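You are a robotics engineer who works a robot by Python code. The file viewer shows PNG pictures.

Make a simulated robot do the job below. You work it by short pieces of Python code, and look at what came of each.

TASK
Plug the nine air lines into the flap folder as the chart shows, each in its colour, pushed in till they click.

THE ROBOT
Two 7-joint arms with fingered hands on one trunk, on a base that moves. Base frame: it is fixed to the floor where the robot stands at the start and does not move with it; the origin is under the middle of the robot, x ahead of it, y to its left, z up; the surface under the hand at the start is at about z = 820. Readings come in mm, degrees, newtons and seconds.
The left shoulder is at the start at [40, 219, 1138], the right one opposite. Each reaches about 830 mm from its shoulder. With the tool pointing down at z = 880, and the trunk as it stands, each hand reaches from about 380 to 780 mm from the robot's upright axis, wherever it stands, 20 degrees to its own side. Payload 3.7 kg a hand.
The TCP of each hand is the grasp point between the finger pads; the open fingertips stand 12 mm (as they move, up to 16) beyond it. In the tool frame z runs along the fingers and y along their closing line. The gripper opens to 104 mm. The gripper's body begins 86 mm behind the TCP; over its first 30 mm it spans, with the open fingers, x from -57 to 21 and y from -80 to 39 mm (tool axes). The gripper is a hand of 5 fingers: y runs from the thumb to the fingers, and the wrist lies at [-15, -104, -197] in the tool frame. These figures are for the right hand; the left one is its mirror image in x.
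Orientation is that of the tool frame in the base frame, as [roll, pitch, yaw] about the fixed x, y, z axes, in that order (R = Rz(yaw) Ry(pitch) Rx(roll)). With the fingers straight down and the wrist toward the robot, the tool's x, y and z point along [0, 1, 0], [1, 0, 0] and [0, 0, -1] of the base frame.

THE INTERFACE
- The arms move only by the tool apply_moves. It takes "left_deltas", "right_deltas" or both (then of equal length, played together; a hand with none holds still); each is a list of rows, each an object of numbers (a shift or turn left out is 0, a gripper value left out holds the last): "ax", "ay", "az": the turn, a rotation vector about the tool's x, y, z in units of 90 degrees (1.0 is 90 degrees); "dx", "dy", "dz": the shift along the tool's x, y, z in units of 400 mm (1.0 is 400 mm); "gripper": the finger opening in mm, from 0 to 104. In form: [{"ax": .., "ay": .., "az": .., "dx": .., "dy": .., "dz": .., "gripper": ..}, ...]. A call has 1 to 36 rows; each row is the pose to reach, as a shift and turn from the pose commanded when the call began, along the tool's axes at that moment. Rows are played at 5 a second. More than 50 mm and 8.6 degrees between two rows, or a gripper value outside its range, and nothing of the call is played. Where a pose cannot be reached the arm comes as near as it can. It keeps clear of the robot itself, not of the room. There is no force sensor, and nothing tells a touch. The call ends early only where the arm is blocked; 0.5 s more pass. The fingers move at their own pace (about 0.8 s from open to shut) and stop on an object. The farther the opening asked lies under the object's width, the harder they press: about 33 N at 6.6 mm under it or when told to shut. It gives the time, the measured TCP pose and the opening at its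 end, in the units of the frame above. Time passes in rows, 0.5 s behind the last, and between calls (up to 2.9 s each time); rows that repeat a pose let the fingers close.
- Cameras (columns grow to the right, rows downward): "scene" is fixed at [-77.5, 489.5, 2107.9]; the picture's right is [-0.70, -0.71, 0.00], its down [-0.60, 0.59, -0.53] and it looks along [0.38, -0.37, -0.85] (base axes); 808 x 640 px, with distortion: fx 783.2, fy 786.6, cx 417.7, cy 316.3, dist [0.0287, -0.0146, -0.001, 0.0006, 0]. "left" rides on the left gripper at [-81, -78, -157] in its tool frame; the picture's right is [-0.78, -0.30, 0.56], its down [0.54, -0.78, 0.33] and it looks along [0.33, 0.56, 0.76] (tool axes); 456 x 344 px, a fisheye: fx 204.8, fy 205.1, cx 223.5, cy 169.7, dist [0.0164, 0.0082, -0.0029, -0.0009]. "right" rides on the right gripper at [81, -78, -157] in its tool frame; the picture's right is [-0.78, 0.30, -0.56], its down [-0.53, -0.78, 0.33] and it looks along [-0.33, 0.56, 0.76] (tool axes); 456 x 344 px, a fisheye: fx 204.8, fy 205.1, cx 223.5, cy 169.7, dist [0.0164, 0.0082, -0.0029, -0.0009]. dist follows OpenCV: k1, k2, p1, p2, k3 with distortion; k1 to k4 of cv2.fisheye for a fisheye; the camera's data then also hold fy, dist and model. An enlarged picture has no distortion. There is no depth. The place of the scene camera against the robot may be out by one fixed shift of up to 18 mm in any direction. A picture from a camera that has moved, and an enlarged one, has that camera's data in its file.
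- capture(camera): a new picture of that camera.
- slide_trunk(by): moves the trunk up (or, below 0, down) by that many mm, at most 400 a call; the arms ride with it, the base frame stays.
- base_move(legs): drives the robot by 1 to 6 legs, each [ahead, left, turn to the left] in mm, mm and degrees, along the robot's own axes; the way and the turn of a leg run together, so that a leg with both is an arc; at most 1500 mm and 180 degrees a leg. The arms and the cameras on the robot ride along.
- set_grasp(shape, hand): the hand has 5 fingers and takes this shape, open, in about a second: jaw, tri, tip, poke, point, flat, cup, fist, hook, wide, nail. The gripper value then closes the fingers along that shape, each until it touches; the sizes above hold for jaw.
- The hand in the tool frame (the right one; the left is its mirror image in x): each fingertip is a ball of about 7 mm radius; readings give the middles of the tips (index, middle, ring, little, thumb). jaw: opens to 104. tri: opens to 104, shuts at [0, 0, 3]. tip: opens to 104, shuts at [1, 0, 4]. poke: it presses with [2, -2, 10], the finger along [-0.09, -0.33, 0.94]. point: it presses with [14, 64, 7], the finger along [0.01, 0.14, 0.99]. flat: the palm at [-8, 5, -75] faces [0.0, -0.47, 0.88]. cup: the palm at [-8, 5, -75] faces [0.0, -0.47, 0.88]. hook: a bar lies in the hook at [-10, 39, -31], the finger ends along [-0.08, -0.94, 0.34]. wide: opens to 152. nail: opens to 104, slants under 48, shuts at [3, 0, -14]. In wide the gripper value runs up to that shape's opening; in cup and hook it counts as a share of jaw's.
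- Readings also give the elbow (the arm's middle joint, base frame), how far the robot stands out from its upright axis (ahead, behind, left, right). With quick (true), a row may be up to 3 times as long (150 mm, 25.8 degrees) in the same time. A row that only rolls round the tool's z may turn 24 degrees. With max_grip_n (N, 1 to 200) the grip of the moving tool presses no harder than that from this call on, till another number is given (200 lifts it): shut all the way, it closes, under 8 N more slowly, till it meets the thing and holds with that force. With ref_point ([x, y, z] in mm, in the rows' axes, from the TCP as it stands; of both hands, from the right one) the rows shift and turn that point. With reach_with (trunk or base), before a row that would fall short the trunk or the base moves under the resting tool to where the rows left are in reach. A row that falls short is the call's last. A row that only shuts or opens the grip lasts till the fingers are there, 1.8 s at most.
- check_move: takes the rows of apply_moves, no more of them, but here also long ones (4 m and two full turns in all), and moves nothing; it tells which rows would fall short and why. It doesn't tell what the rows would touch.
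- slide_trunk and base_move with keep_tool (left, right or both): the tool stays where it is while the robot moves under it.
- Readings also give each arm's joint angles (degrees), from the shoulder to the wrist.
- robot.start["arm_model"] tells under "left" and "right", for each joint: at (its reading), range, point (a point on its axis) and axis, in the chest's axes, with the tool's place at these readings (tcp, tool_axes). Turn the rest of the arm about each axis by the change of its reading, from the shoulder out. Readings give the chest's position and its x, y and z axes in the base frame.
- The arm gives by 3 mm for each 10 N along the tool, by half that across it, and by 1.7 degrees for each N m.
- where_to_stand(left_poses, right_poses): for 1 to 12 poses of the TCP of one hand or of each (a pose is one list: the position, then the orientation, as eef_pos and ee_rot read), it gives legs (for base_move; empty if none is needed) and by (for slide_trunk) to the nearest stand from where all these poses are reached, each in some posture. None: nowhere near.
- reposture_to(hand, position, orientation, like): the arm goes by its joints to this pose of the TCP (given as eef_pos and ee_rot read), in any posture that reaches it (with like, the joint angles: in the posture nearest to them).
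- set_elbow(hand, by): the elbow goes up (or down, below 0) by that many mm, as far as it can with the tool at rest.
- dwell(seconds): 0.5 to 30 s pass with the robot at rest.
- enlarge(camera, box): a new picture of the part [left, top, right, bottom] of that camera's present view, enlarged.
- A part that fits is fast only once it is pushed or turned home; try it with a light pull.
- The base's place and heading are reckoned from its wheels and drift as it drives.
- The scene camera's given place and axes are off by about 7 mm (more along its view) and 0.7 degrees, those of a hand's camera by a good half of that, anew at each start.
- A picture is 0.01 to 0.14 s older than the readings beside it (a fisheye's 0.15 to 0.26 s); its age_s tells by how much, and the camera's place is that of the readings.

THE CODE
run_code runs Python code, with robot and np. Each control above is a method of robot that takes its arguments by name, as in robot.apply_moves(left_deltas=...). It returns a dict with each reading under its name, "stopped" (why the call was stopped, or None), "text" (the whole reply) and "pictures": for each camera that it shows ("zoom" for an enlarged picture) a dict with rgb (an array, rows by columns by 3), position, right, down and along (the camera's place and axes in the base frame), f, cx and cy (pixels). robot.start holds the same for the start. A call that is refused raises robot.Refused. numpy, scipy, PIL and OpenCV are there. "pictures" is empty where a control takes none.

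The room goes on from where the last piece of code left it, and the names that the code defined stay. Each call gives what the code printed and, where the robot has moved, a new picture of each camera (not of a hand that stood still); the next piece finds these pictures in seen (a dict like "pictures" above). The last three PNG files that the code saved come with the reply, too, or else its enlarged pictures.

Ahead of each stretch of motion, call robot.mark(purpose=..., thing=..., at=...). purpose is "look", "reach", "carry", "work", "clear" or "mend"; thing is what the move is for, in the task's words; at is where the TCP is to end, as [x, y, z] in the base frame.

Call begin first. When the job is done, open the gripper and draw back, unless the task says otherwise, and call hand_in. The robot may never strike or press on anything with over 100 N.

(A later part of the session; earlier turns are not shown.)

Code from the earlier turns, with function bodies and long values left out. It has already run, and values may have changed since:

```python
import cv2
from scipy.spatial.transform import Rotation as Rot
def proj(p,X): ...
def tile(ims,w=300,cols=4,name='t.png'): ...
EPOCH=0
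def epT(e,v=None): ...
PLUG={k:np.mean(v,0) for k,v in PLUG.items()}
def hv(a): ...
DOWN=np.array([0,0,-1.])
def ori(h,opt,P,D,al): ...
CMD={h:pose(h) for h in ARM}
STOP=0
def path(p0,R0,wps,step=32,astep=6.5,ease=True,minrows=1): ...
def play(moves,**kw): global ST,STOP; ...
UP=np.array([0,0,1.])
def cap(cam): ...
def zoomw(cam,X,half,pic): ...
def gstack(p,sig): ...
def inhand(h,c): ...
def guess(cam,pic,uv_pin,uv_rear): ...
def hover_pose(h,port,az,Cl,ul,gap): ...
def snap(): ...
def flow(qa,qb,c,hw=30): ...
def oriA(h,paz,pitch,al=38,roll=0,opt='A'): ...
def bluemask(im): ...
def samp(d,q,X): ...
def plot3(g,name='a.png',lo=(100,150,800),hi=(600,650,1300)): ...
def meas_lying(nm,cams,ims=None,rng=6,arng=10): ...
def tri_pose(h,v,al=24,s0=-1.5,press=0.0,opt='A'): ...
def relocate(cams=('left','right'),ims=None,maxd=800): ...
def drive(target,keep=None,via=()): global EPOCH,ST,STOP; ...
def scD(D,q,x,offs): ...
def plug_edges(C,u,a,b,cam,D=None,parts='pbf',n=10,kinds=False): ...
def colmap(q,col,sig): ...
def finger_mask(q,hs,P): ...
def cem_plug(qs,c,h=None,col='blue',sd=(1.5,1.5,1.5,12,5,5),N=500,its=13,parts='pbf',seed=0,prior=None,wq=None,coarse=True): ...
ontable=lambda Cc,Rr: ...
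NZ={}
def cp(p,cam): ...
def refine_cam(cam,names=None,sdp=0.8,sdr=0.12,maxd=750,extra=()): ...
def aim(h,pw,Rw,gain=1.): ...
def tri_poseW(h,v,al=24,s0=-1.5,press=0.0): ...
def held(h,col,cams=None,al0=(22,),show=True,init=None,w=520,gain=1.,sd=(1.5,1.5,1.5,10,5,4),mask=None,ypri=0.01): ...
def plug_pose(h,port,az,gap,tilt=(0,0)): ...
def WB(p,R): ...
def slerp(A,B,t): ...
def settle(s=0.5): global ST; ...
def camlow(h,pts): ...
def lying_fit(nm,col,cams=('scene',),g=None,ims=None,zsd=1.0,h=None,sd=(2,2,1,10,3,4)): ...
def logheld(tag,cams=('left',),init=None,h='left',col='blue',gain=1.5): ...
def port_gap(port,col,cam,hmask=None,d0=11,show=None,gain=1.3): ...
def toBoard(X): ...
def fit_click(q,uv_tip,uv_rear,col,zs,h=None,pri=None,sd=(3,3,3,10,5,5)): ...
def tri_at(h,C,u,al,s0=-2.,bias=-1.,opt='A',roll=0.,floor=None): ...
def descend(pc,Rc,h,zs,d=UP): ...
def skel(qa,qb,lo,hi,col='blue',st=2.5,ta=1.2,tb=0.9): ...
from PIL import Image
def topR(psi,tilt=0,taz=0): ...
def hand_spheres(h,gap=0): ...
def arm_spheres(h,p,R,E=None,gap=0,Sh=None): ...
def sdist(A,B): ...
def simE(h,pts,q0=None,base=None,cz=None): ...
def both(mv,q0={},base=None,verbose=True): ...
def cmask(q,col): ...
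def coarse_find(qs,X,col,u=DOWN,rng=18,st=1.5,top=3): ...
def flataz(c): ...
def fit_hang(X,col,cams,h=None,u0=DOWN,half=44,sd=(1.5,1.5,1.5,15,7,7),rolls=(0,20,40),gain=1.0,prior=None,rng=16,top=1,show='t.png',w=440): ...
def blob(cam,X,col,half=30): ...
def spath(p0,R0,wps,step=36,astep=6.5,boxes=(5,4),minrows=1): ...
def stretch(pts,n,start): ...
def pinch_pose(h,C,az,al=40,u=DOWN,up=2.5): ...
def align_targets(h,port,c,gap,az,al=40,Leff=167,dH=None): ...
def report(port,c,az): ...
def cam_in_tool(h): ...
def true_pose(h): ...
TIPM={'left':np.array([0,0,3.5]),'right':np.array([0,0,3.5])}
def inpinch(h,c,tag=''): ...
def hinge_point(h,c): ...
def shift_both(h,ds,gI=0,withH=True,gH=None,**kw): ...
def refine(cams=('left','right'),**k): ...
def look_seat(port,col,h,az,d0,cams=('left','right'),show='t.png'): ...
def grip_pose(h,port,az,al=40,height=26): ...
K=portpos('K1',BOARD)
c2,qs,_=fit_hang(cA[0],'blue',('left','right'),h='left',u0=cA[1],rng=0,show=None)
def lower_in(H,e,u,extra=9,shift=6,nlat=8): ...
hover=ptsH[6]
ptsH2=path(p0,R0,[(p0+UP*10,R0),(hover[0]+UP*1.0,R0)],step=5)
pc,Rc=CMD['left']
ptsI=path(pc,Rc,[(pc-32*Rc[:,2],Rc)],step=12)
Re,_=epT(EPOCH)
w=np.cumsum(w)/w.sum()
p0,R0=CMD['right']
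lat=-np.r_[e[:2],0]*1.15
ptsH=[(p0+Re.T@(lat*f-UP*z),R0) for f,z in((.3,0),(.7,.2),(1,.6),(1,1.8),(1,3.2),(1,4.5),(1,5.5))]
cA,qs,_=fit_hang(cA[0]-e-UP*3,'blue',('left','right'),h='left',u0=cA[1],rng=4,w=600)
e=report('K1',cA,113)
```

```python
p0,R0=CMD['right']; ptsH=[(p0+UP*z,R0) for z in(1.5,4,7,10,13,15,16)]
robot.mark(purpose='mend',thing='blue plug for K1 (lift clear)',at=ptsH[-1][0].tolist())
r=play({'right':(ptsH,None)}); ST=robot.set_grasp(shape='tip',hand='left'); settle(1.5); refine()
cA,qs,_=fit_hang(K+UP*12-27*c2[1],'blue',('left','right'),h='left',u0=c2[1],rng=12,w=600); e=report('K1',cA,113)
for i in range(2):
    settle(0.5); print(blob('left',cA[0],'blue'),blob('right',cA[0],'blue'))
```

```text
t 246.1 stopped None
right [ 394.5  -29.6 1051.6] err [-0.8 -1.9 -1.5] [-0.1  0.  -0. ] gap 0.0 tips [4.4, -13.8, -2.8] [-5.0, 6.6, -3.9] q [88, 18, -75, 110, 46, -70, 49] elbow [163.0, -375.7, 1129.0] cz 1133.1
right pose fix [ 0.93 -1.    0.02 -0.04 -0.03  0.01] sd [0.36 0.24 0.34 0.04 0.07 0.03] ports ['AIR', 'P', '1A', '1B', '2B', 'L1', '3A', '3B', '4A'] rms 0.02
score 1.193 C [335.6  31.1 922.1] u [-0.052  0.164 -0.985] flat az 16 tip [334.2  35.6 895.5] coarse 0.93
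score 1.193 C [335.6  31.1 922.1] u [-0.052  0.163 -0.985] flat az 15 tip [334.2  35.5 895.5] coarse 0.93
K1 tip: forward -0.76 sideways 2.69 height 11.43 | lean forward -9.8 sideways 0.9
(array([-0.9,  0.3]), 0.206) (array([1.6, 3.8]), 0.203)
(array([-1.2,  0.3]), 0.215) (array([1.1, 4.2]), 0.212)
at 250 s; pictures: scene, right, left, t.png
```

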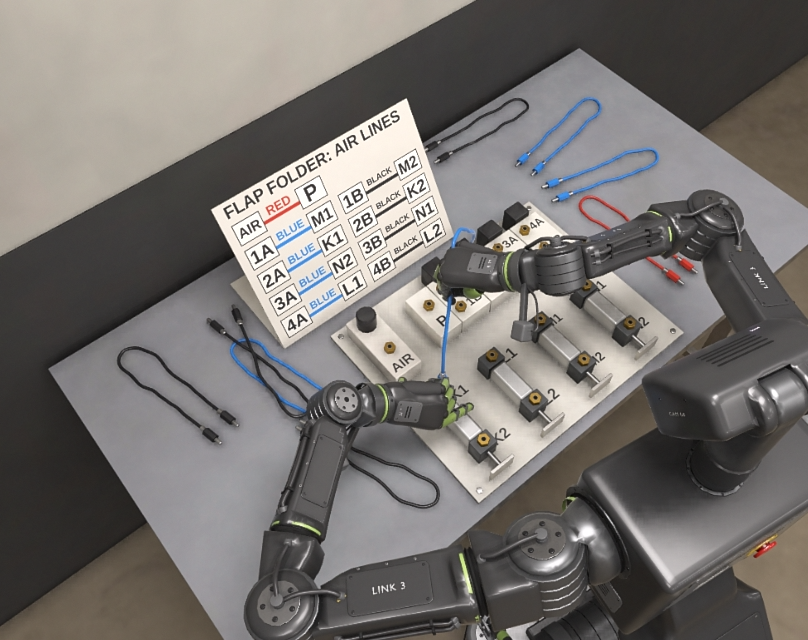

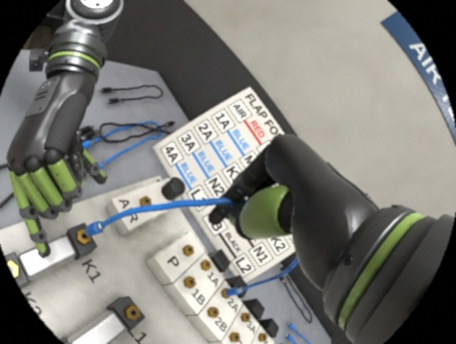

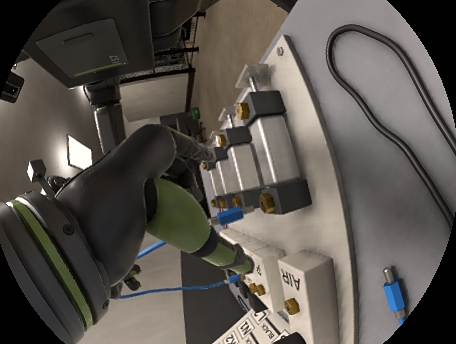

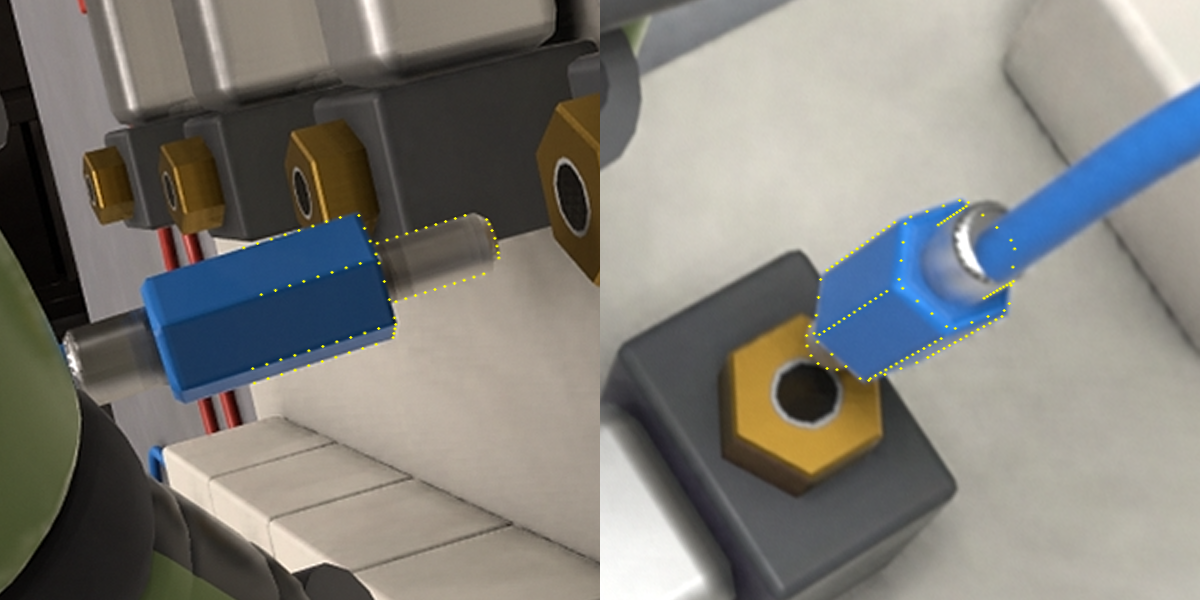

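```python
def pinch_pose(h,C,az,al=40,u=DOWN,up=3.0,beyond=0.0):
    R=ori(h,'A',DOWN,-hv(az),al); return np.array(C)-up*np.array(u)+beyond*hv(az)-R@TIPM[h],R
def approach(h,c,col,az,al=40,g0=42,thing='plug',cams=('left','right'),gain=1.0):
    pts=path(*CMD[h],[aim(h,*pinch_pose(h,c[0],az,al,c[1]))],step=16)
    robot.mark(purpose='reach',thing=thing,at=pts[-1][0].tolist())
    play({h:(pts,list(np.linspace(g0,27,len(pts))))}); settle(0.5); refine(cams)
    c,qs,_=fit_hang(c[0],col,cams,h=h,rng=0,u0=c[1],w=500,gain=gain); inpinch(h,c); return c
def close_on(h,c,col,az,cams=('left','right'),gain=1.0,force=15):
    Xh,s,pt,Rt=hinge_point(h,c); d=(c[0]-3*c[1])-(pt+Rt@TIPM[h]); D=-hv(az); Re,_=epT(EPOCH)
    d=D*(d@D)+UP*(d[2] if abs(d[2])>2 else 0); pc,Rc=CMD[h]; t=(pc+Re.T@d,Rc); print('last shift',d.round(1))
    play({h:([t,t],[20,0])},max_grip_n=force); settle(0.5); refine(cams)
    c,qs,_=fit_hang(c[0],col,cams,h=h,rng=0,u0=c[1],w=500,gain=gain); inpinch(h,c); return c
refine(); cA,qs,_=fit_hang(cA[0],'blue',('left','right'),h='left',u0=cA[1],rng=0,show=None)
cA=approach('left',cA,'blue',108,40,g0=70,thing='blue plug for K1')
```

```text
score 1.186 C [335.2  30.1 922. ] u [-0.058  0.157 -0.986] flat az 18 tip [333.6  34.4 895.3] coarse 0.00
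score 1.186 C [335.2  30.1 922. ] u [-0.057  0.157 -0.986] flat az 18 tip [333.6  34.4 895.3] coarse 0.00
t 251.0 stopped None
left [335.5  33.9 925.8] err [-1.2  0.9  0.3] [-0.3  0.2 -0.2] gap 31.9 tips [-0.1, 20.8, 3.7] [0.0, -25.3, 2.9] q [70, 64, -77, 106, 137, -63, -140] elbow [206.0, 430.6, 1082.9] cz 1133.1
left pose fix [ 0.31 -1.88  0.89 -0.03  0.01  0.  ] sd [0.28 0.17 0.27 0.07 0.04 0.05] ports ['AIR', 'P', 'K1', 'K2'] rms 0.04
right pose fix [ 0.77 -1.04 -0.06 -0.04 -0.05  0.03] sd [0.36 0.24 0.34 0.04 0.07 0.03] ports ['AIR', 'P', '1A', '1B', '2B', 'L1', '3A', '3B', '4A'] rms 0.03
score 1.082 C [335.3  30.  921.8] u [-0.05   0.191 -0.98 ] flat az 18 tip [333.9  35.2 895.4] coarse 0.00
score 1.082 C [335.3  30.  921.8] u [-0.05   0.192 -0.98 ] flat az 18 tip [333.9  35.2 895.4] coarse 0.00
 axis beyond the tips 1.7, sideways -0.4, tips behind the centre 2.2, alpha 28.6 beta -0.9 roll -0
at 255 s; pictures: scene, left, t.png
```

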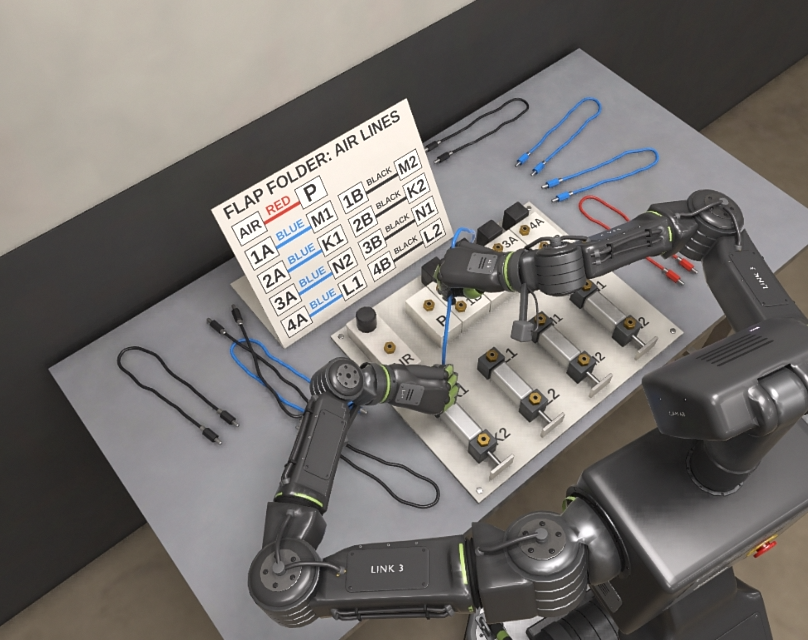

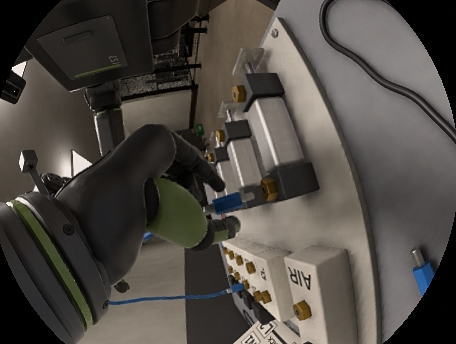

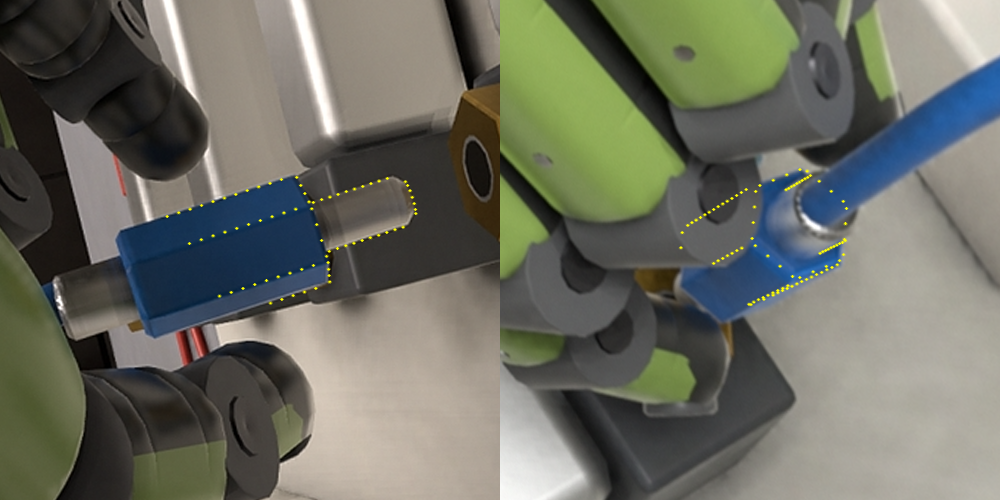

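```python
def finger_balls(h):
    sx=1 if h=='right' else -1; t=np.array(ST[h+'_fingertips']); S=[]
    def capsule(a,b,ra,rb,n=6): S.extend((np.array(a)+(np.array(b)-a)*f,ra+(rb-ra)*f) for f in np.linspace(0,1,n))
    capsule(t[4],t[4]+[2*sx,-20,-38],8.8,11.5,8); S.extend([(np.array([8*sx,-28,-55]),17),(np.array([8*sx,-30,-75]),21)])
    for i in range(4):
        x=t[i,0]
        if t[i,2]>-25: b=t[i]+[0,22,-28]; capsule(t[i],b,7.5,9.3,8); capsule(b,[x,18,-85],9.5,10.5)
        else:
            d=t[i]+[0,16,12]; p=np.array([x-2*sx,34,t[i,2]+2]); capsule(t[i],d,7.5,8.5,4); capsule(d,p,8.5,9.5,4); capsule(p,[x-4*sx,18,-92],9.5,10.5)
    return S
_TP={}
def finger_mask(q,hs,P):
    ok=np.ones(len(P),bool); cam=q['position']; V=P-cam; dist=np.linalg.norm(V,axis=1); V=V/dist[:,None]
    for h in([hs] if isinstance(hs,str) else hs):
        key=(h,ST['time'],STOP,len(NZ))
        if key not in _TP:
            pT,RT=true_pose(h); B_=finger_balls(h); _TP[key]=(pT+np.array([b[0] for b in B_])@RT.T,np.array([b[1] for b in B_]))
        C_,r_=_TP[key]; d=C_-cam; al=V@d.T; pr2=(d*d).sum(1)[None]-al**2
        ok&=~((pr2<r_**2)&(al-np.sqrt(np.maximum(r_**2-pr2,0))<dist[:,None]+0.5)).any(1)
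    return ok
cA=close_on('left',cA,'blue',108); report('K1',cA,108)
pt,Rt=true_pose('left'); q=zoomw('right',pt+Rt@[10,10,-30],60,cap('right'))[1]; im=cv2.resize(q['rgb'],None,fx=1.5,fy=1.5)
for c_,r_ in finger_balls('left'):
    Xc=pt+Rt@c_; uv=proj(q,Xc)[0]*1.5; cv2.circle(im,tuple(uv.astype(int)),int(np.linalg.norm(proj(q,Xc+r_*q['right'])[0]*1.5-uv)),(255,255,0),1)
Image.fromarray(im).save('a.png')
```

```text
last shift [ 0.6 -1.7  0. ]
t 256.2 stopped None
left [336.4  31.6 926.4] err [-0.8  0.3  0.9] [-0.3  0.2  0. ] gap 7.2 tips [-4.1, 8.8, 3.7] [1.3, -12.4, 2.6] q [70, 64, -77, 106, 137, -63, -139] elbow [212.5, 431.6, 1082.9] cz 1133.1
left pose fix [ 0.64 -2.37 -0.17 -0.03 -0.02  0.03] sd [0.39 0.17 0.27 0.07 0.05 0.07] ports ['AIR', 'P', 'K2'] rms 0.03
right pose fix [ 0.7  -1.51 -0.09  0.01 -0.06  0.08] sd [0.37 0.32 0.36 0.04 0.07 0.03] ports ['AIR', 'P', '1A', '1B', '2B', 'L1', '3A', '3B', '4A'] rms 0.47
score 1.004 C [334.3  27.4 916.4] u [ 0.063  0.326 -0.943] flat az 46 tip [336.   36.2 890.9] coarse 0.00
score 0.930 C [335.6  35.2 919.3] u [ 0.035  0.253 -0.967] flat az 53 tip [336.5  42.  893.2] coarse 0.00
 axis beyond the tips 6.0, sideways 2.4, tips behind the centre 7.1, alpha 23.0 beta -9.4 roll 29
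K1 tip: forward -1.02 sideways 4.47 height 6.83 | lean forward -16.6 sideways 9.2
at 264 s; pictures: scene, left, t.png, a.png
```

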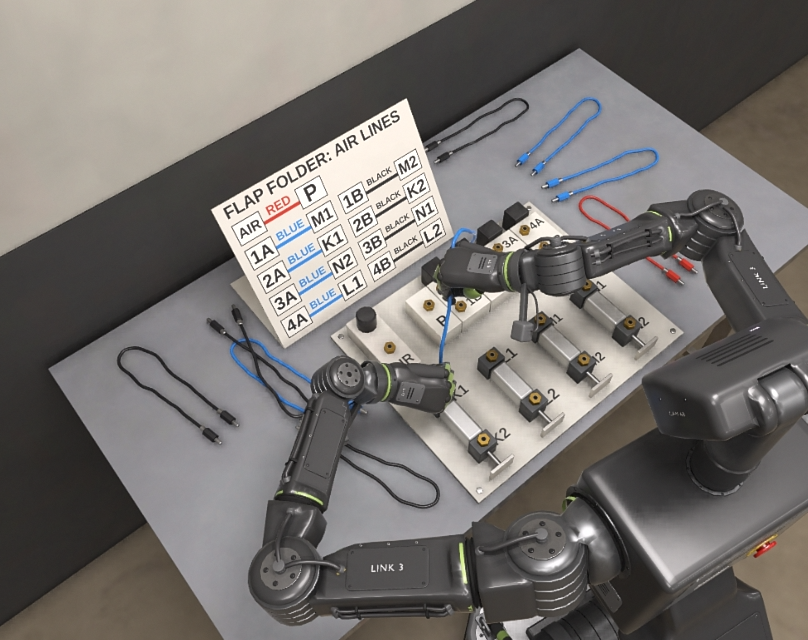

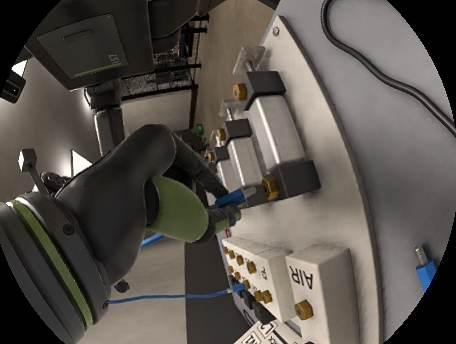

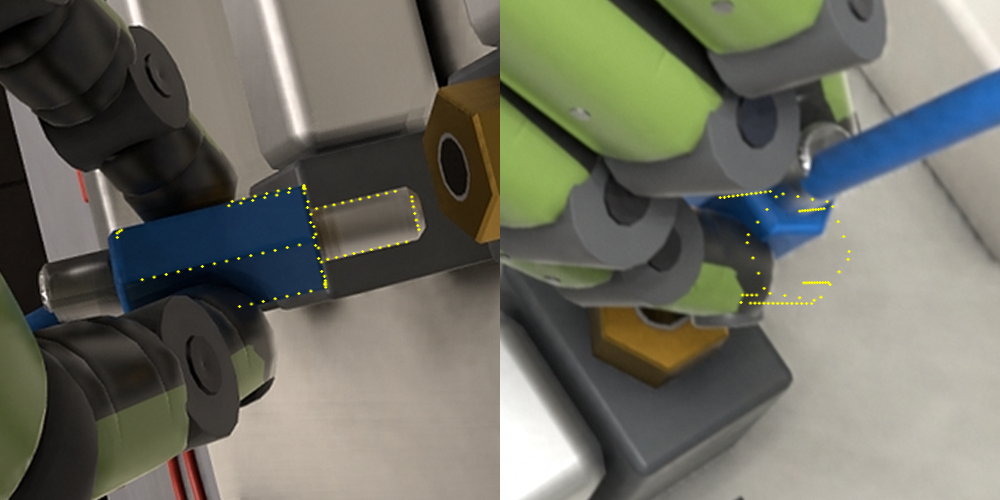

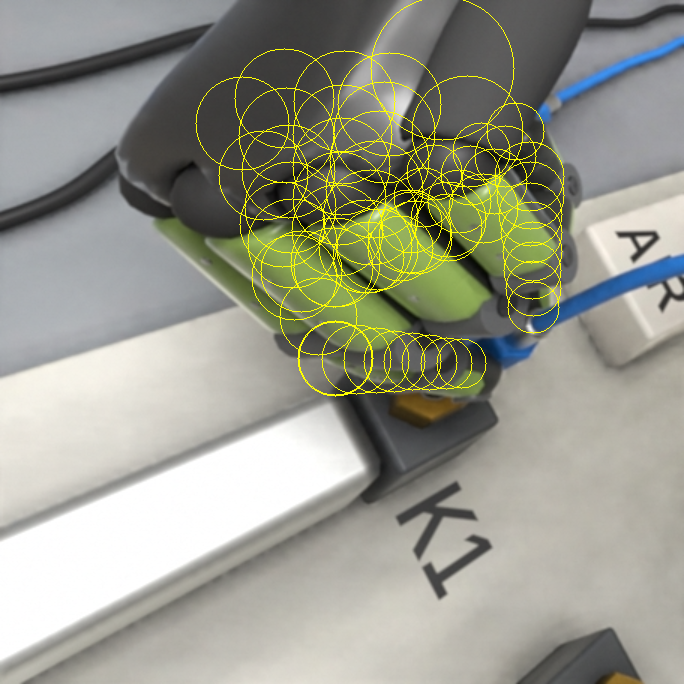

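```python
settle(0.5); print(ST['time'],ST['left_fingertips'],ST['left_finger_gap']); refine()
pt,Rt=true_pose('left'); qs=[zoomw(c,pt+Rt@[0,0,3],40,cap(c))[1] for c in('left','right','scene')]
tile([np.clip(q['rgb']*1.4,0,255).astype(np.uint8) for q in qs],520,3)
```

```text
264.6 [[-1.4, 9.6, 4.0], [9.1, -1.3, -58.3], [24.3, -5.0, -64.9], [36.6, -5.9, -69.1], [-2.5, -13.8, 3.0]] 8.4
right pose fix [ 1.89  0.75  0.77 -0.04 -0.12 -0.06] sd [0.4  0.24 0.36 0.04 0.08 0.03] ports ['AIR', 'P', '1A', '1B', '2B', 'L1', '3A', '3B', '4A'] rms 0.04
at 265 s; pictures: scene, t.png
```

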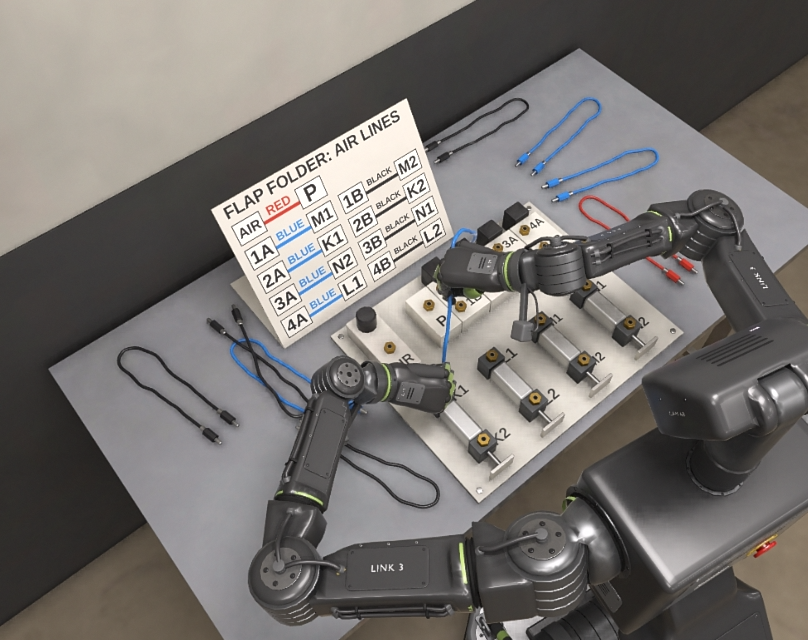

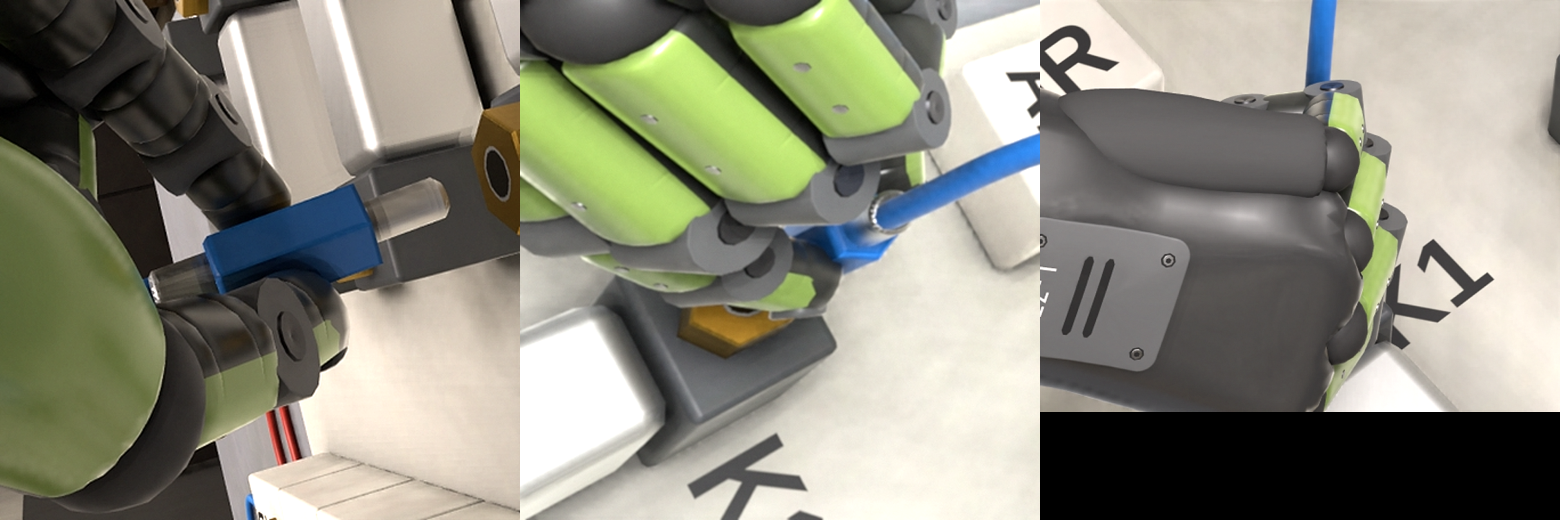

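```python
cA,qs,_=fit_hang(pt+Rt@TIPM['left']+3*DOWN,'blue',('left','right'),h='left',u0=np.array([-0.06,0.2,-1]),rng=0,w=600,sd=(2,2,2,15,7,7),rolls=(0,15,30,45)); inpinch('left',cA); e=report('K1',cA,108)
print(robot.capture(camera='left')['text'],blob('left',cA[0],'blue'))
```

```text
score 0.942 C [334.9  30.8 920.7] u [-0.096  0.186 -0.978] flat az 56 tip [332.3  35.8 894.3] coarse 0.00
score 0.939 C [335.   30.9 920.7] u [-0.096  0.188 -0.978] flat az 58 tip [332.4  35.9 894.3] coarse 0.00
 axis beyond the tips 1.4, sideways -0.6, tips behind the centre 4.1, alpha 28.1 beta 1.7 roll 21
K1 tip: forward -1.83 sideways 0.90 height 10.18 | lean forward -11.8 sideways -1.9
taken (array([-1.4,  3.8]), 0.207)
at 265 s; pictures: t.png
```

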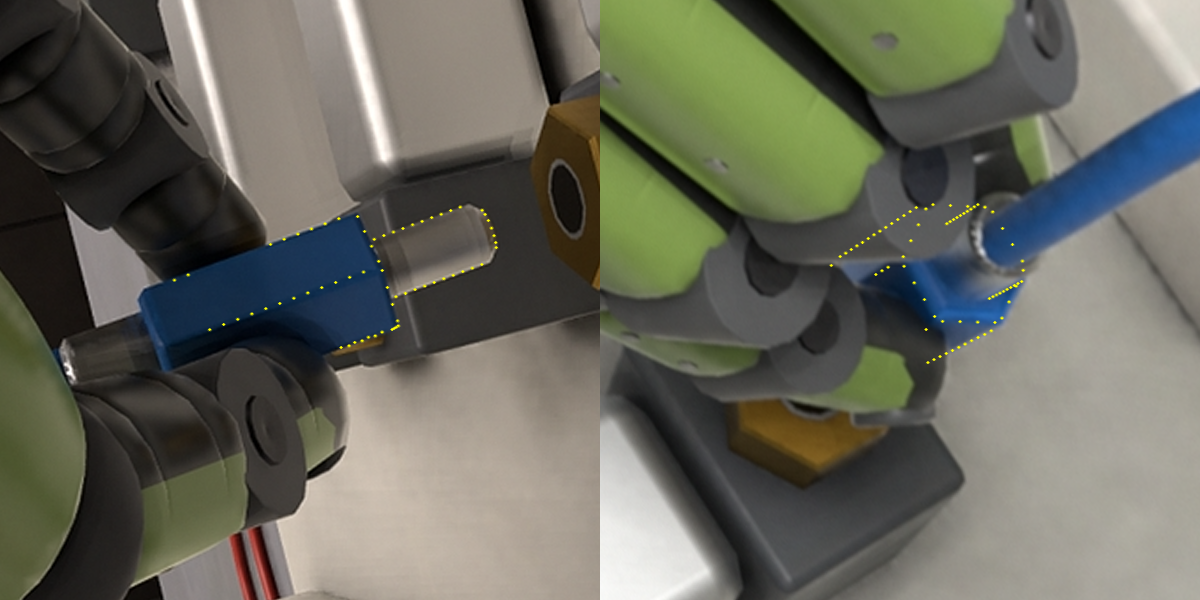

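```python
tI,tH=align_targets('left','K1',cA,4.5,102,42,Leff=0)
pH,RH=true_pose('right'); Xc=pH+RH@[0,0,-15]; ch=cA[0]-Xc; ch/=np.linalg.norm(ch)
out=np.r_[ch[:2],0]; out/=np.linalg.norm(out); Q=Rot.from_rotvec(np.cross(out,UP)*np.radians(16)).as_matrix()
d=tH[0]-CMD['right'][0]; RH2=Q@RH; pH2=Xc+d+2.5*ch-RH2@[0,0,-15]; tH=aim('right',pH2,RH2)
cam2=pH2+RH2@[81,-78,-157]-K; print('camera from port',cam2.round(),np.degrees(np.arctan2(cam2[1],cam2[0])))
ptsH=path(*CMD['right'],[tH],step=6,astep=3); ptsI=stretch(path(*CMD['left'],[tI]),len(ptsH),CMD['left'])
both({'left':ptsI,'right':ptsH})
robot.mark(purpose='carry',thing='blue plug to K1',at=tI[0].tolist())
r=play({'left':(ptsI,None),'right':(ptsH,None)}); settle(0.5); refine()
pt,Rt=true_pose('left')
cA,qs,_=fit_hang(pt+Rt@TIPM['left']+4*DOWN,'blue',('left','right'),h='left',rng=0,w=600,sd=(2,2,2,15,7,7),rolls=(0,15,30,45)); inpinch('left',cA); e=report('K1',cA,102); print(ST['left_fingertips'],ST['left_finger_gap'])
```

```text
hinge lean -11.7 deg, move [-3.3  3.8 -5. ] holder [-3.3  3.8 -5. ]
camera from port [-79. -57. 298.] -144.3397736494773
left 7 rows; min margin 28 end 29 jump 1 q [70, 61, -77, 103, 135, -69, -141] elbow [ 222.  421. 1081.]
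right 7 rows; min margin 35 end 38 jump 2 q [88, 21, -75, 106, 58, -61, 53] elbow [ 154. -388. 1129.]
  arms gap 85 at row 5 spheres [17, 5] end 86
t 266.6 stopped None
left [334.7  35.  922.5] err [ 0.4 -0.1  1.9] [-0.2 -0.1 -0.3] gap 8.7 tips [-1.4, 9.6, 4.0] [-0.8, -12.2, 3.0] q [71, 61, -78, 104, 135, -69, -142] elbow [224.1, 421.9, 1082.0] cz 1137.5
right [ 390.2  -21.2 1045.4] err [ 1.6 -1.2 -0.3] [-0.1 -0.1  0.2] gap 0.0 tips [5.6, -13.2, -3.1] [-4.3, 7.4, -3.7] q [84, 20, -71, 107, 56, -64, 51] elbow [158.4, -383.7, 1111.0] cz 1137.5
left pose fix [ 0.09 -0.23 -0.22  0.04 -0.01 -0.  ] sd [0.38 0.17 0.27 0.07 0.05 0.06] ports ['AIR', 'P', 'K2'] rms 0.02
right pose fix [ 0.63 -0.09  0.4  -0.02 -0.06  0.07] sd [0.4  0.26 0.34 0.04 0.07 0.03] ports ['AIR', 'P', '1A', '1B', '2B', 'L1', '3A', '3B', '4A'] rms 0.04
score 1.161 C [333.5  32.1 918.8] u [-0.003  0.147 -0.989] flat az 43 tip [333.4  36.1 892.1] coarse 0.00
score 1.160 C [333.4  32.1 918.8] u [-0.003  0.148 -0.989] flat az 43 tip [333.4  36.1 892.1] coarse 0.00
 axis beyond the tips -0.1, sideways -1.0, tips behind the centre 2.2, alpha 33.4 beta 0.4 roll 28
K1 tip: forward -1.91 sideways 1.77 height 7.99 | lean forward -8.3 sideways 1.6
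[[-1.4, 9.6, 4.0], [9.1, -1.3, -58.3], [24.3, -5.0, -64.9], [36.6, -5.9, -69.1], [-0.8, -12.2, 3.0]] 8.7
at 275 s; pictures: scene, right, left, t.png
```

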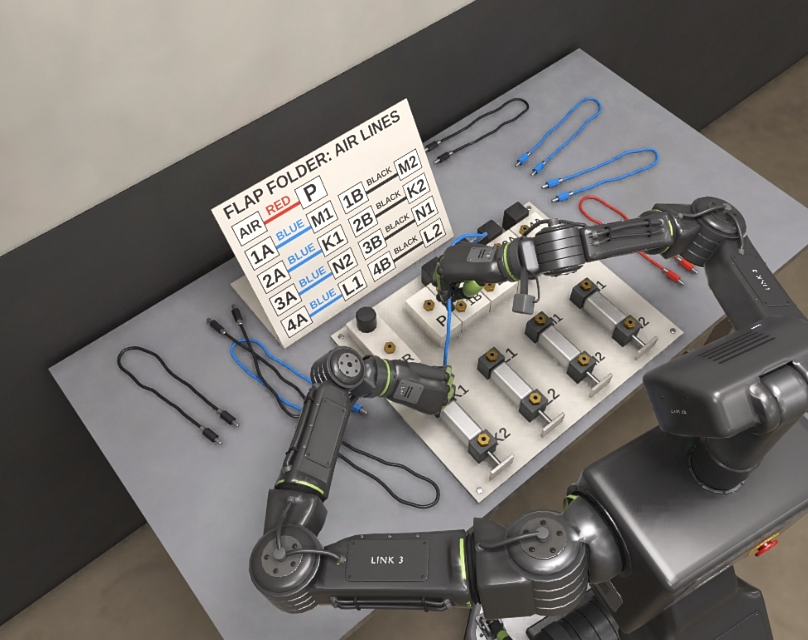

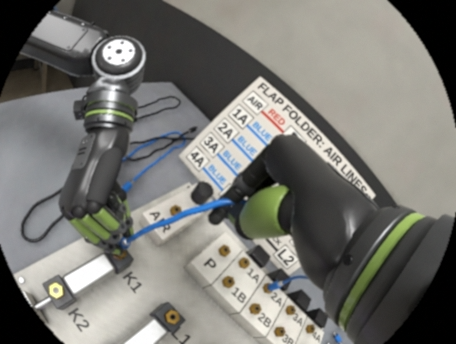

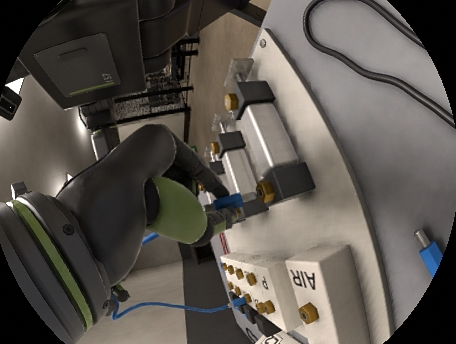

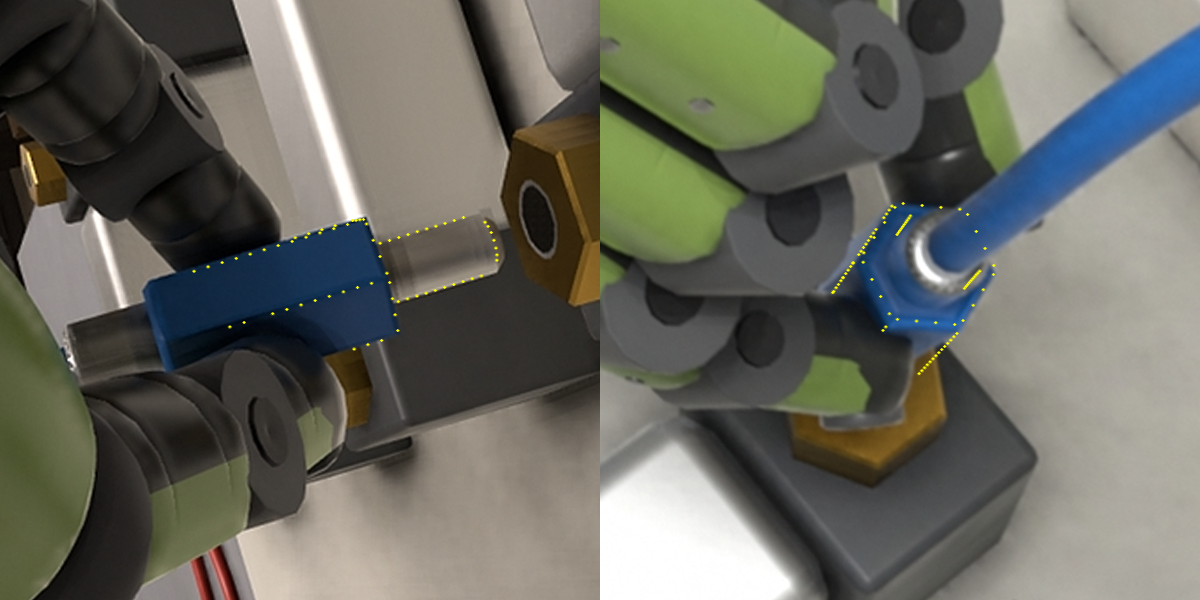

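```python
ims=[]
for i in range(4):
    settle(0.5); X=cA[0]+8*cA[1]; q=zoomw('left',X,30,cap('left'))[1]; q2=zoomw('right',X,30,cap('right'))[1]
    ims+=[np.clip(q['rgb']*1.4,0,255).astype(np.uint8),np.clip(q2['rgb']*1.2,0,255).astype(np.uint8)]
    print(ST['time'],ST['left_finger_gap'],ST['left_fingertips'][0],ST['left_fingertips'][4],ST['left_eef_pos'],ST['right_fingertips'][0],ST['right_fingertips'][4])
tile(ims[0::2]+ims[1::2],400,4)
```

```text
278.6 8.4 [-1.4, 9.6, 4.0] [-1.6, -13.7, 2.4] [335.1, 35.0, 922.4] [5.2, -13.1, -4.4] [-4.3, 7.4, -3.7]
279.8 8.4 [-1.4, 9.6, 4.0] [-1.6, -13.7, 2.4] [335.1, 35.0, 922.4] [5.2, -13.1, -4.4] [-4.3, 7.4, -3.7]
280.9 8.5 [-1.4, 9.6, 4.0] [0.1, -13.3, 3.0] [335.1, 35.0, 922.4] [5.5, -13.5, -3.9] [-4.3, 7.4, -3.7]
282.1 8.5 [-1.4, 9.6, 4.0] [0.1, -13.3, 3.0] [335.1, 35.0, 922.4] [5.5, -13.5, -3.9] [-4.3, 7.4, -3.7]
at 283 s; pictures: scene, t.png
```

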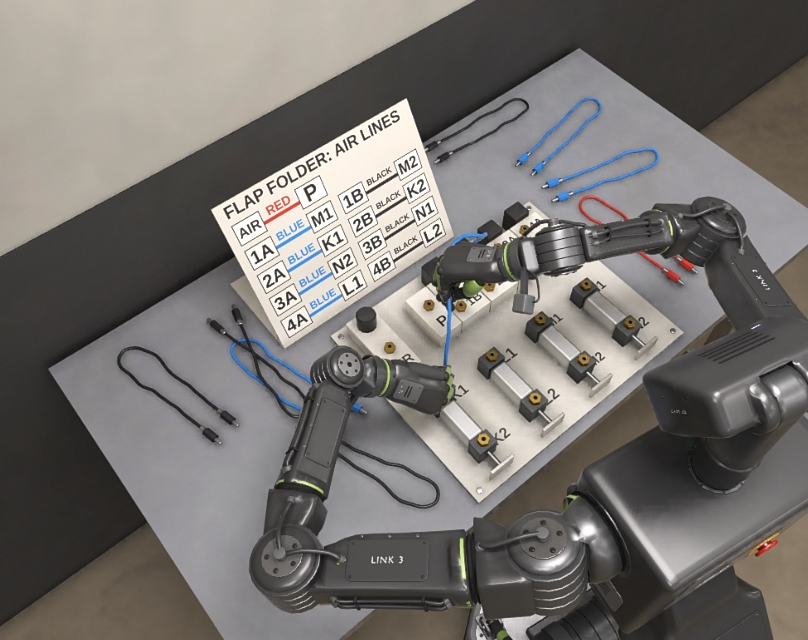

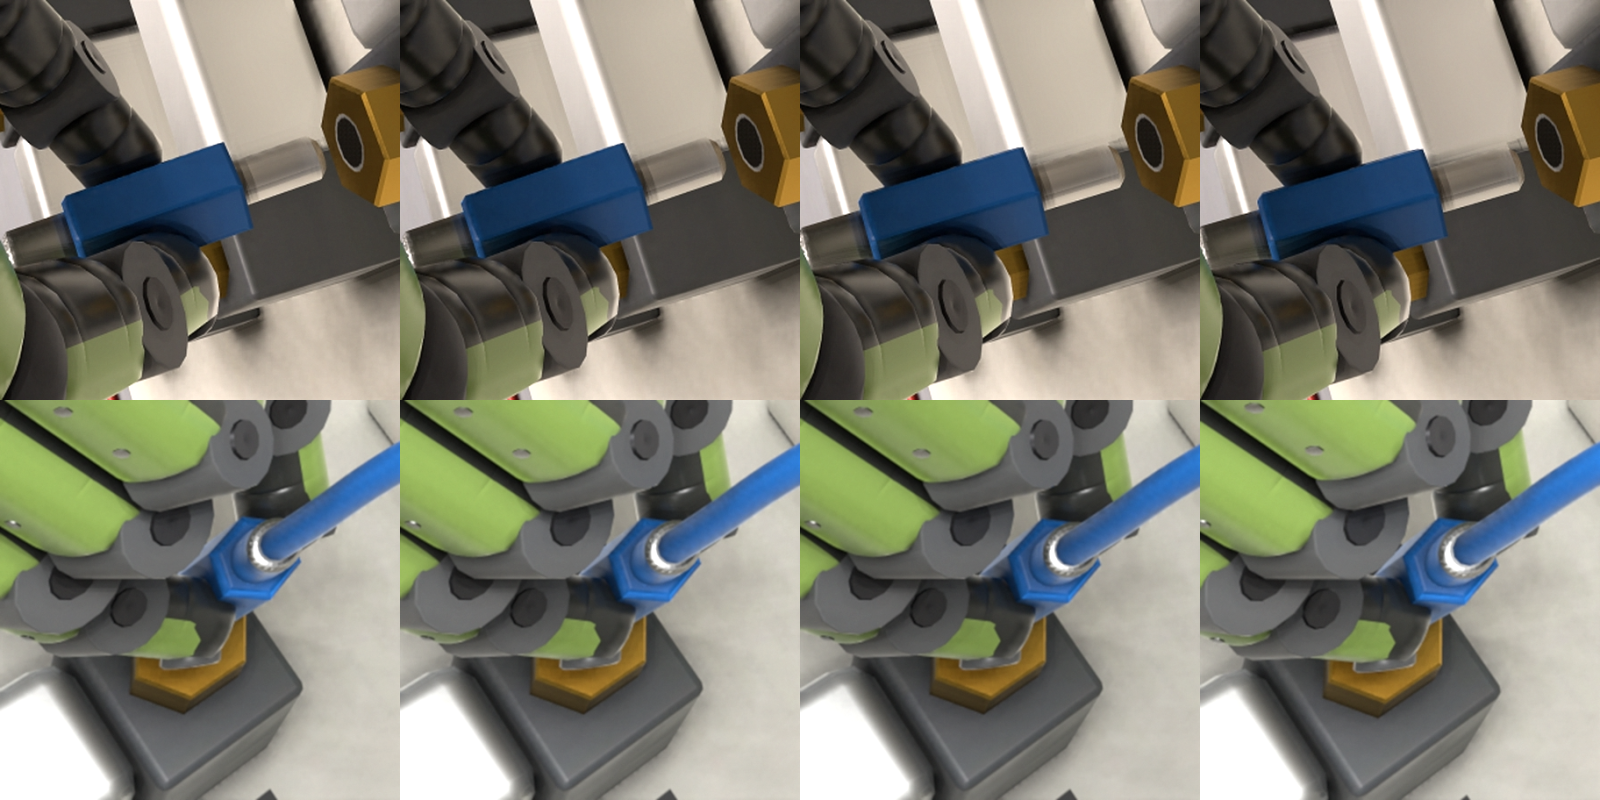

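```python
print({k:np.round(v,1).tolist() for k,v in PLUG.items()})
ims=[]
for nm in PLUG:
    if nm.startswith('bR') or nm.startswith('r'):
        try: lying_fit(nm,'blue' if nm[0]=='b' else 'red',ims=ims)
        except Exception as e: print(nm,e)
tile(ims,300,3)
```

```text
{'bR1a': [533.4, -515.2, 71.1], 'bR1b': [493.7, -501.5, 71.1], 'bR2a': [624.4, -522.6, 95.5], 'bR2b': [582.8, -526.6, 95.5], 'kRa': [792.9, -408.7, 83.0], 'kRb': [751.2, -403.8, 83.2], 'reda': [211.7, -499.9, 175.4], 'redb': [209.4, -541.6, 175.7], 'bLBa': [255.8, 256.3, -121.1], 'bLBb': [383.8, 262.8, 142.5], 'kCa': [457.2, 343.3, 54.8], 'kCb': [423.1, 367.6, 54.6], 'kAa': [584.1, 313.2, 187.5], 'kAb': [578.7, 354.9, 187.7], 'kBa': [750.5, 203.2, -9.6], 'kBb': [740.3, 171.2, -25.8], 'bLAa': [440.6, 261.0, 172.1], 'bLAb': [435.8, 181.4, 181.8]}
bR1a ('scene',) [ 533.7 -515.9   71.5] z 829.5 pitch 0.7 roll -1 score 1.27 next [ 0. -0. -0.]
bR1b ('scene',) [ 493.9 -502.2   71.4] z 829.5 pitch 0.5 roll -1 score 1.27 next [-0.  0.  0.]
bR2a ('scene',) [ 624.7 -523.4   96. ] z 829.5 pitch 0.8 roll 0 score 1.26 next [-0. -0.  0.]
bR2b ('scene',) [ 583.  -527.4   96.1] z 829.5 pitch 1.0 roll 0 score 1.24 next [ 0. -0. -0.]
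reda ('scene',) [ 208.6 -497.   177.3] z 829.5 pitch -1.0 roll 3 score 1.14 next [-0.  0.  0.]
redb ('scene',) [ 206.1 -538.7  177.3] z 829.5 pitch -1.0 roll 2 score 1.09 next [-0.  0.  0.]
at 297 s; pictures: t.png
```

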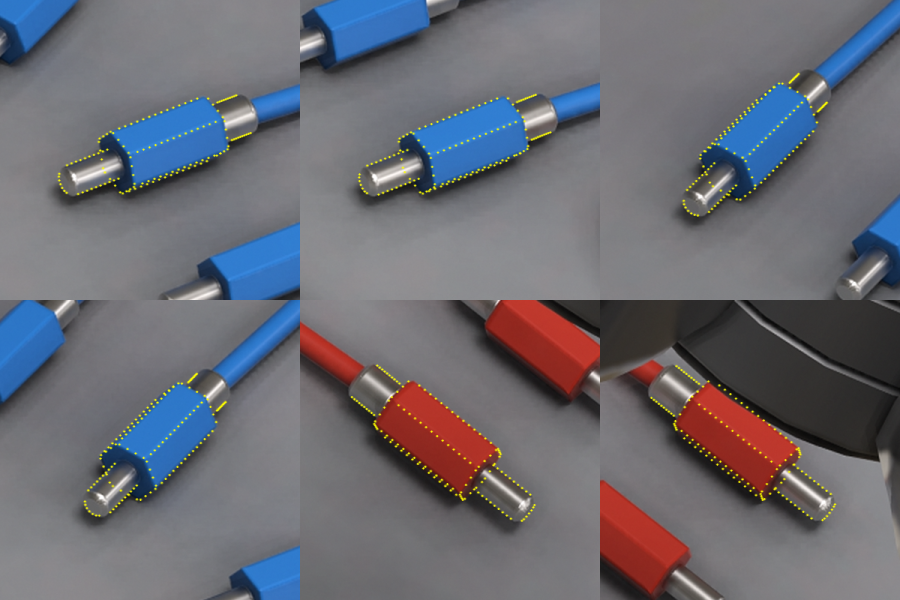

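```python
r=play({'left':([CMD['left']],0)},max_grip_n=7); settle(0.5); print(ST['left_fingertips'],ST['left_finger_gap']); refine()
pt,Rt=true_pose('left')
cA,qs,_=fit_hang(pt+Rt@TIPM['left']+2*DOWN,'blue',('left','right'),h='left',u0=cA[1],rng=0,w=600,sd=(2,2,2,15,5,5),rolls=(0,20,40)); inpinch('left',cA); e=report('K1',cA,102)
```

```text
t 298.0 stopped None
left [335.1  35.  922.4] err [ 0.8 -0.1  1.8] [-0.2 -0.1 -0.3] gap 7.5 tips [-1.1, 10.4, 3.8] [-1.2, -13.2, 2.5] q [71, 61, -78, 104, 135, -69, -142] elbow [219.2, 420.5, 1089.8] cz 1137.5
[[-1.1, 10.4, 3.8], [9.1, -1.3, -58.3], [24.3, -5.0, -64.9], [36.6, -5.9, -69.1], [-0.6, -14.4, 2.8]] 9.0
left pose fix [ 0.11 -0.3  -0.25  0.05 -0.    0.01] sd [0.26 0.14 0.22 0.05 0.04 0.04] ports ['AIR', 'P', '1B', 'K1', 'K2'] rms 0.02
right pose fix [ 0.65 -0.14  0.38 -0.02 -0.07  0.08] sd [0.4  0.26 0.34 0.04 0.07 0.03] ports ['AIR', 'P', '1A', '1B', '2B', 'L1', '3A', '3B', '4A'] rms 0.03
score 1.174 C [334.3  32.  918.8] u [-0.016  0.15  -0.989] flat az 44 tip [333.8  36.1 892.1] coarse 0.00
score 1.174 C [334.3  32.1 918.8] u [-0.013  0.154 -0.988] flat az 43 tip [333.9  36.3 892.1] coarse 0.00
 axis beyond the tips -0.1, sideways -1.3, tips behind the centre 2.1, alpha 33.1 beta 1.0 roll 28
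K1 tip: forward -1.83 sideways 2.23 height 7.99 | lean forward -8.6 sideways 0.9
at 306 s; pictures: scene, t.png
```

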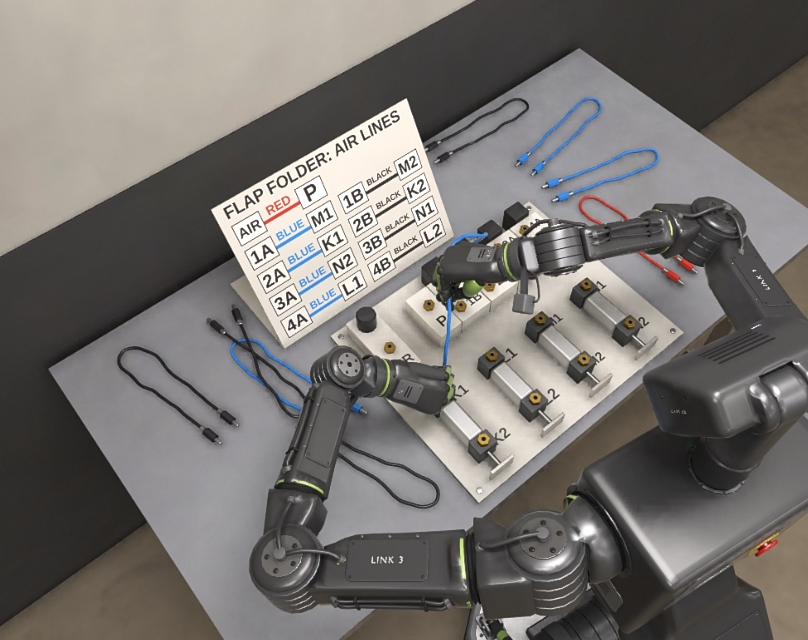

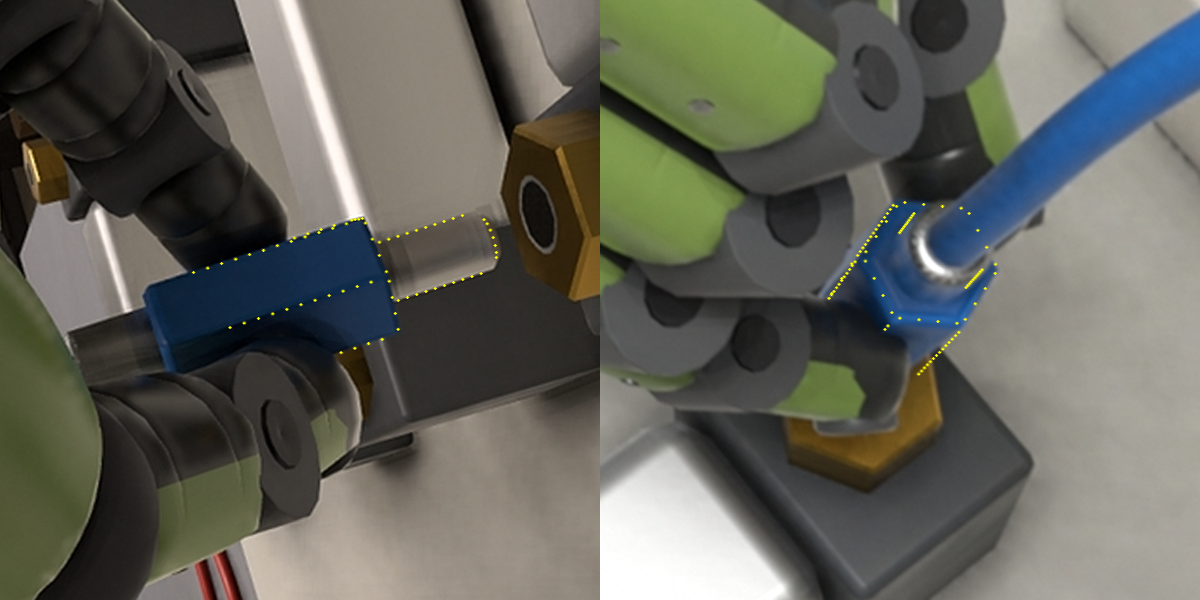

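```python
tI,tH=align_targets('left','K1',cA,3.5,102,42,Leff=60)
ptsH=path(*CMD['right'],[tH],step=4,astep=3); ptsI=stretch(path(*CMD['left'],[tI]),len(ptsH),CMD['left'])
robot.mark(purpose='carry',thing='blue plug to K1',at=tI[0].tolist())
r=play({'left':(ptsI,None),'right':(ptsH,None)}); settle(0.5); refine()
pt,Rt=true_pose('left')
cA,qs,_=fit_hang(pt+Rt@TIPM['left']+2*DOWN,'blue',('left','right'),h='left',rng=0,w=600,sd=(1.5,1.5,1.5,15,6,6),rolls=(0,15,30,45)); inpinch('left',cA); e=report('K1',cA,102); print(ST['left_fingertips'],ST['left_finger_gap'])
```

```text
hinge lean -8.6 deg, move [-2.3  2.1 -4.2] holder [-4.1 10.9 -4.2]
t 310.7 stopped None
left [331.2  37.  917.3] err [-0.9 -0.2  0.8] [-0.1  0.2 -0. ] gap 7.8 tips [-1.1, 10.4, 3.8] [-0.6, -14.4, 2.8] q [70, 62, -78, 103, 135, -69, -142] elbow [219.9, 420.9, 1086.6] cz 1137.5
right [ 384.2  -11.4 1040.2] err [-0.2 -2.3 -1.3] [-0.1 -0.1  0.2] gap 0.0 tips [4.4, -14.0, -4.2] [-4.3, 7.4, -3.7] q [83, 18, -72, 108, 54, -65, 53] elbow [158.9, -378.5, 1109.9] cz 1137.5
left pose fix [ 0.38 -0.89  0.61  0.06  0.01  0.03] sd [0.38 0.17 0.28 0.07 0.05 0.07] ports ['AIR', 'P', 'K2'] rms 0.06
right pose fix [ 0.75  0.09 -0.54  0.05  0.02 -0.02] sd [0.4  0.27 0.42 0.05 0.07 0.03] ports ['P', '1A', '1B', '2B', 'L1', '3A', '3B', '4A'] rms 0.05
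score 1.111 C [332.4  33.9 913.1] u [-0.005  0.111 -0.994] flat az 43 tip [332.3  36.9 886.3] coarse 0.00
score 1.106 C [332.3  34.  913.1] u [-0.001  0.116 -0.993] flat az 45 tip [332.3  37.1 886.3] coarse 0.00
 axis beyond the tips -0.1, sideways -2.0, tips behind the centre 2.2, alpha 35.8 beta -0.2 roll 29
K1 tip: forward -2.94 sideways 0.85 height 2.19 | lean forward -6.3 sideways 1.0
[[-1.1, 10.4, 3.8], [9.1, -1.3, -58.3], [24.3, -5.0, -64.9], [36.6, -5.9, -69.1], [-0.6, -14.4, 2.8]] 7.8
at 319 s; pictures: scene, right, left, t.png
```

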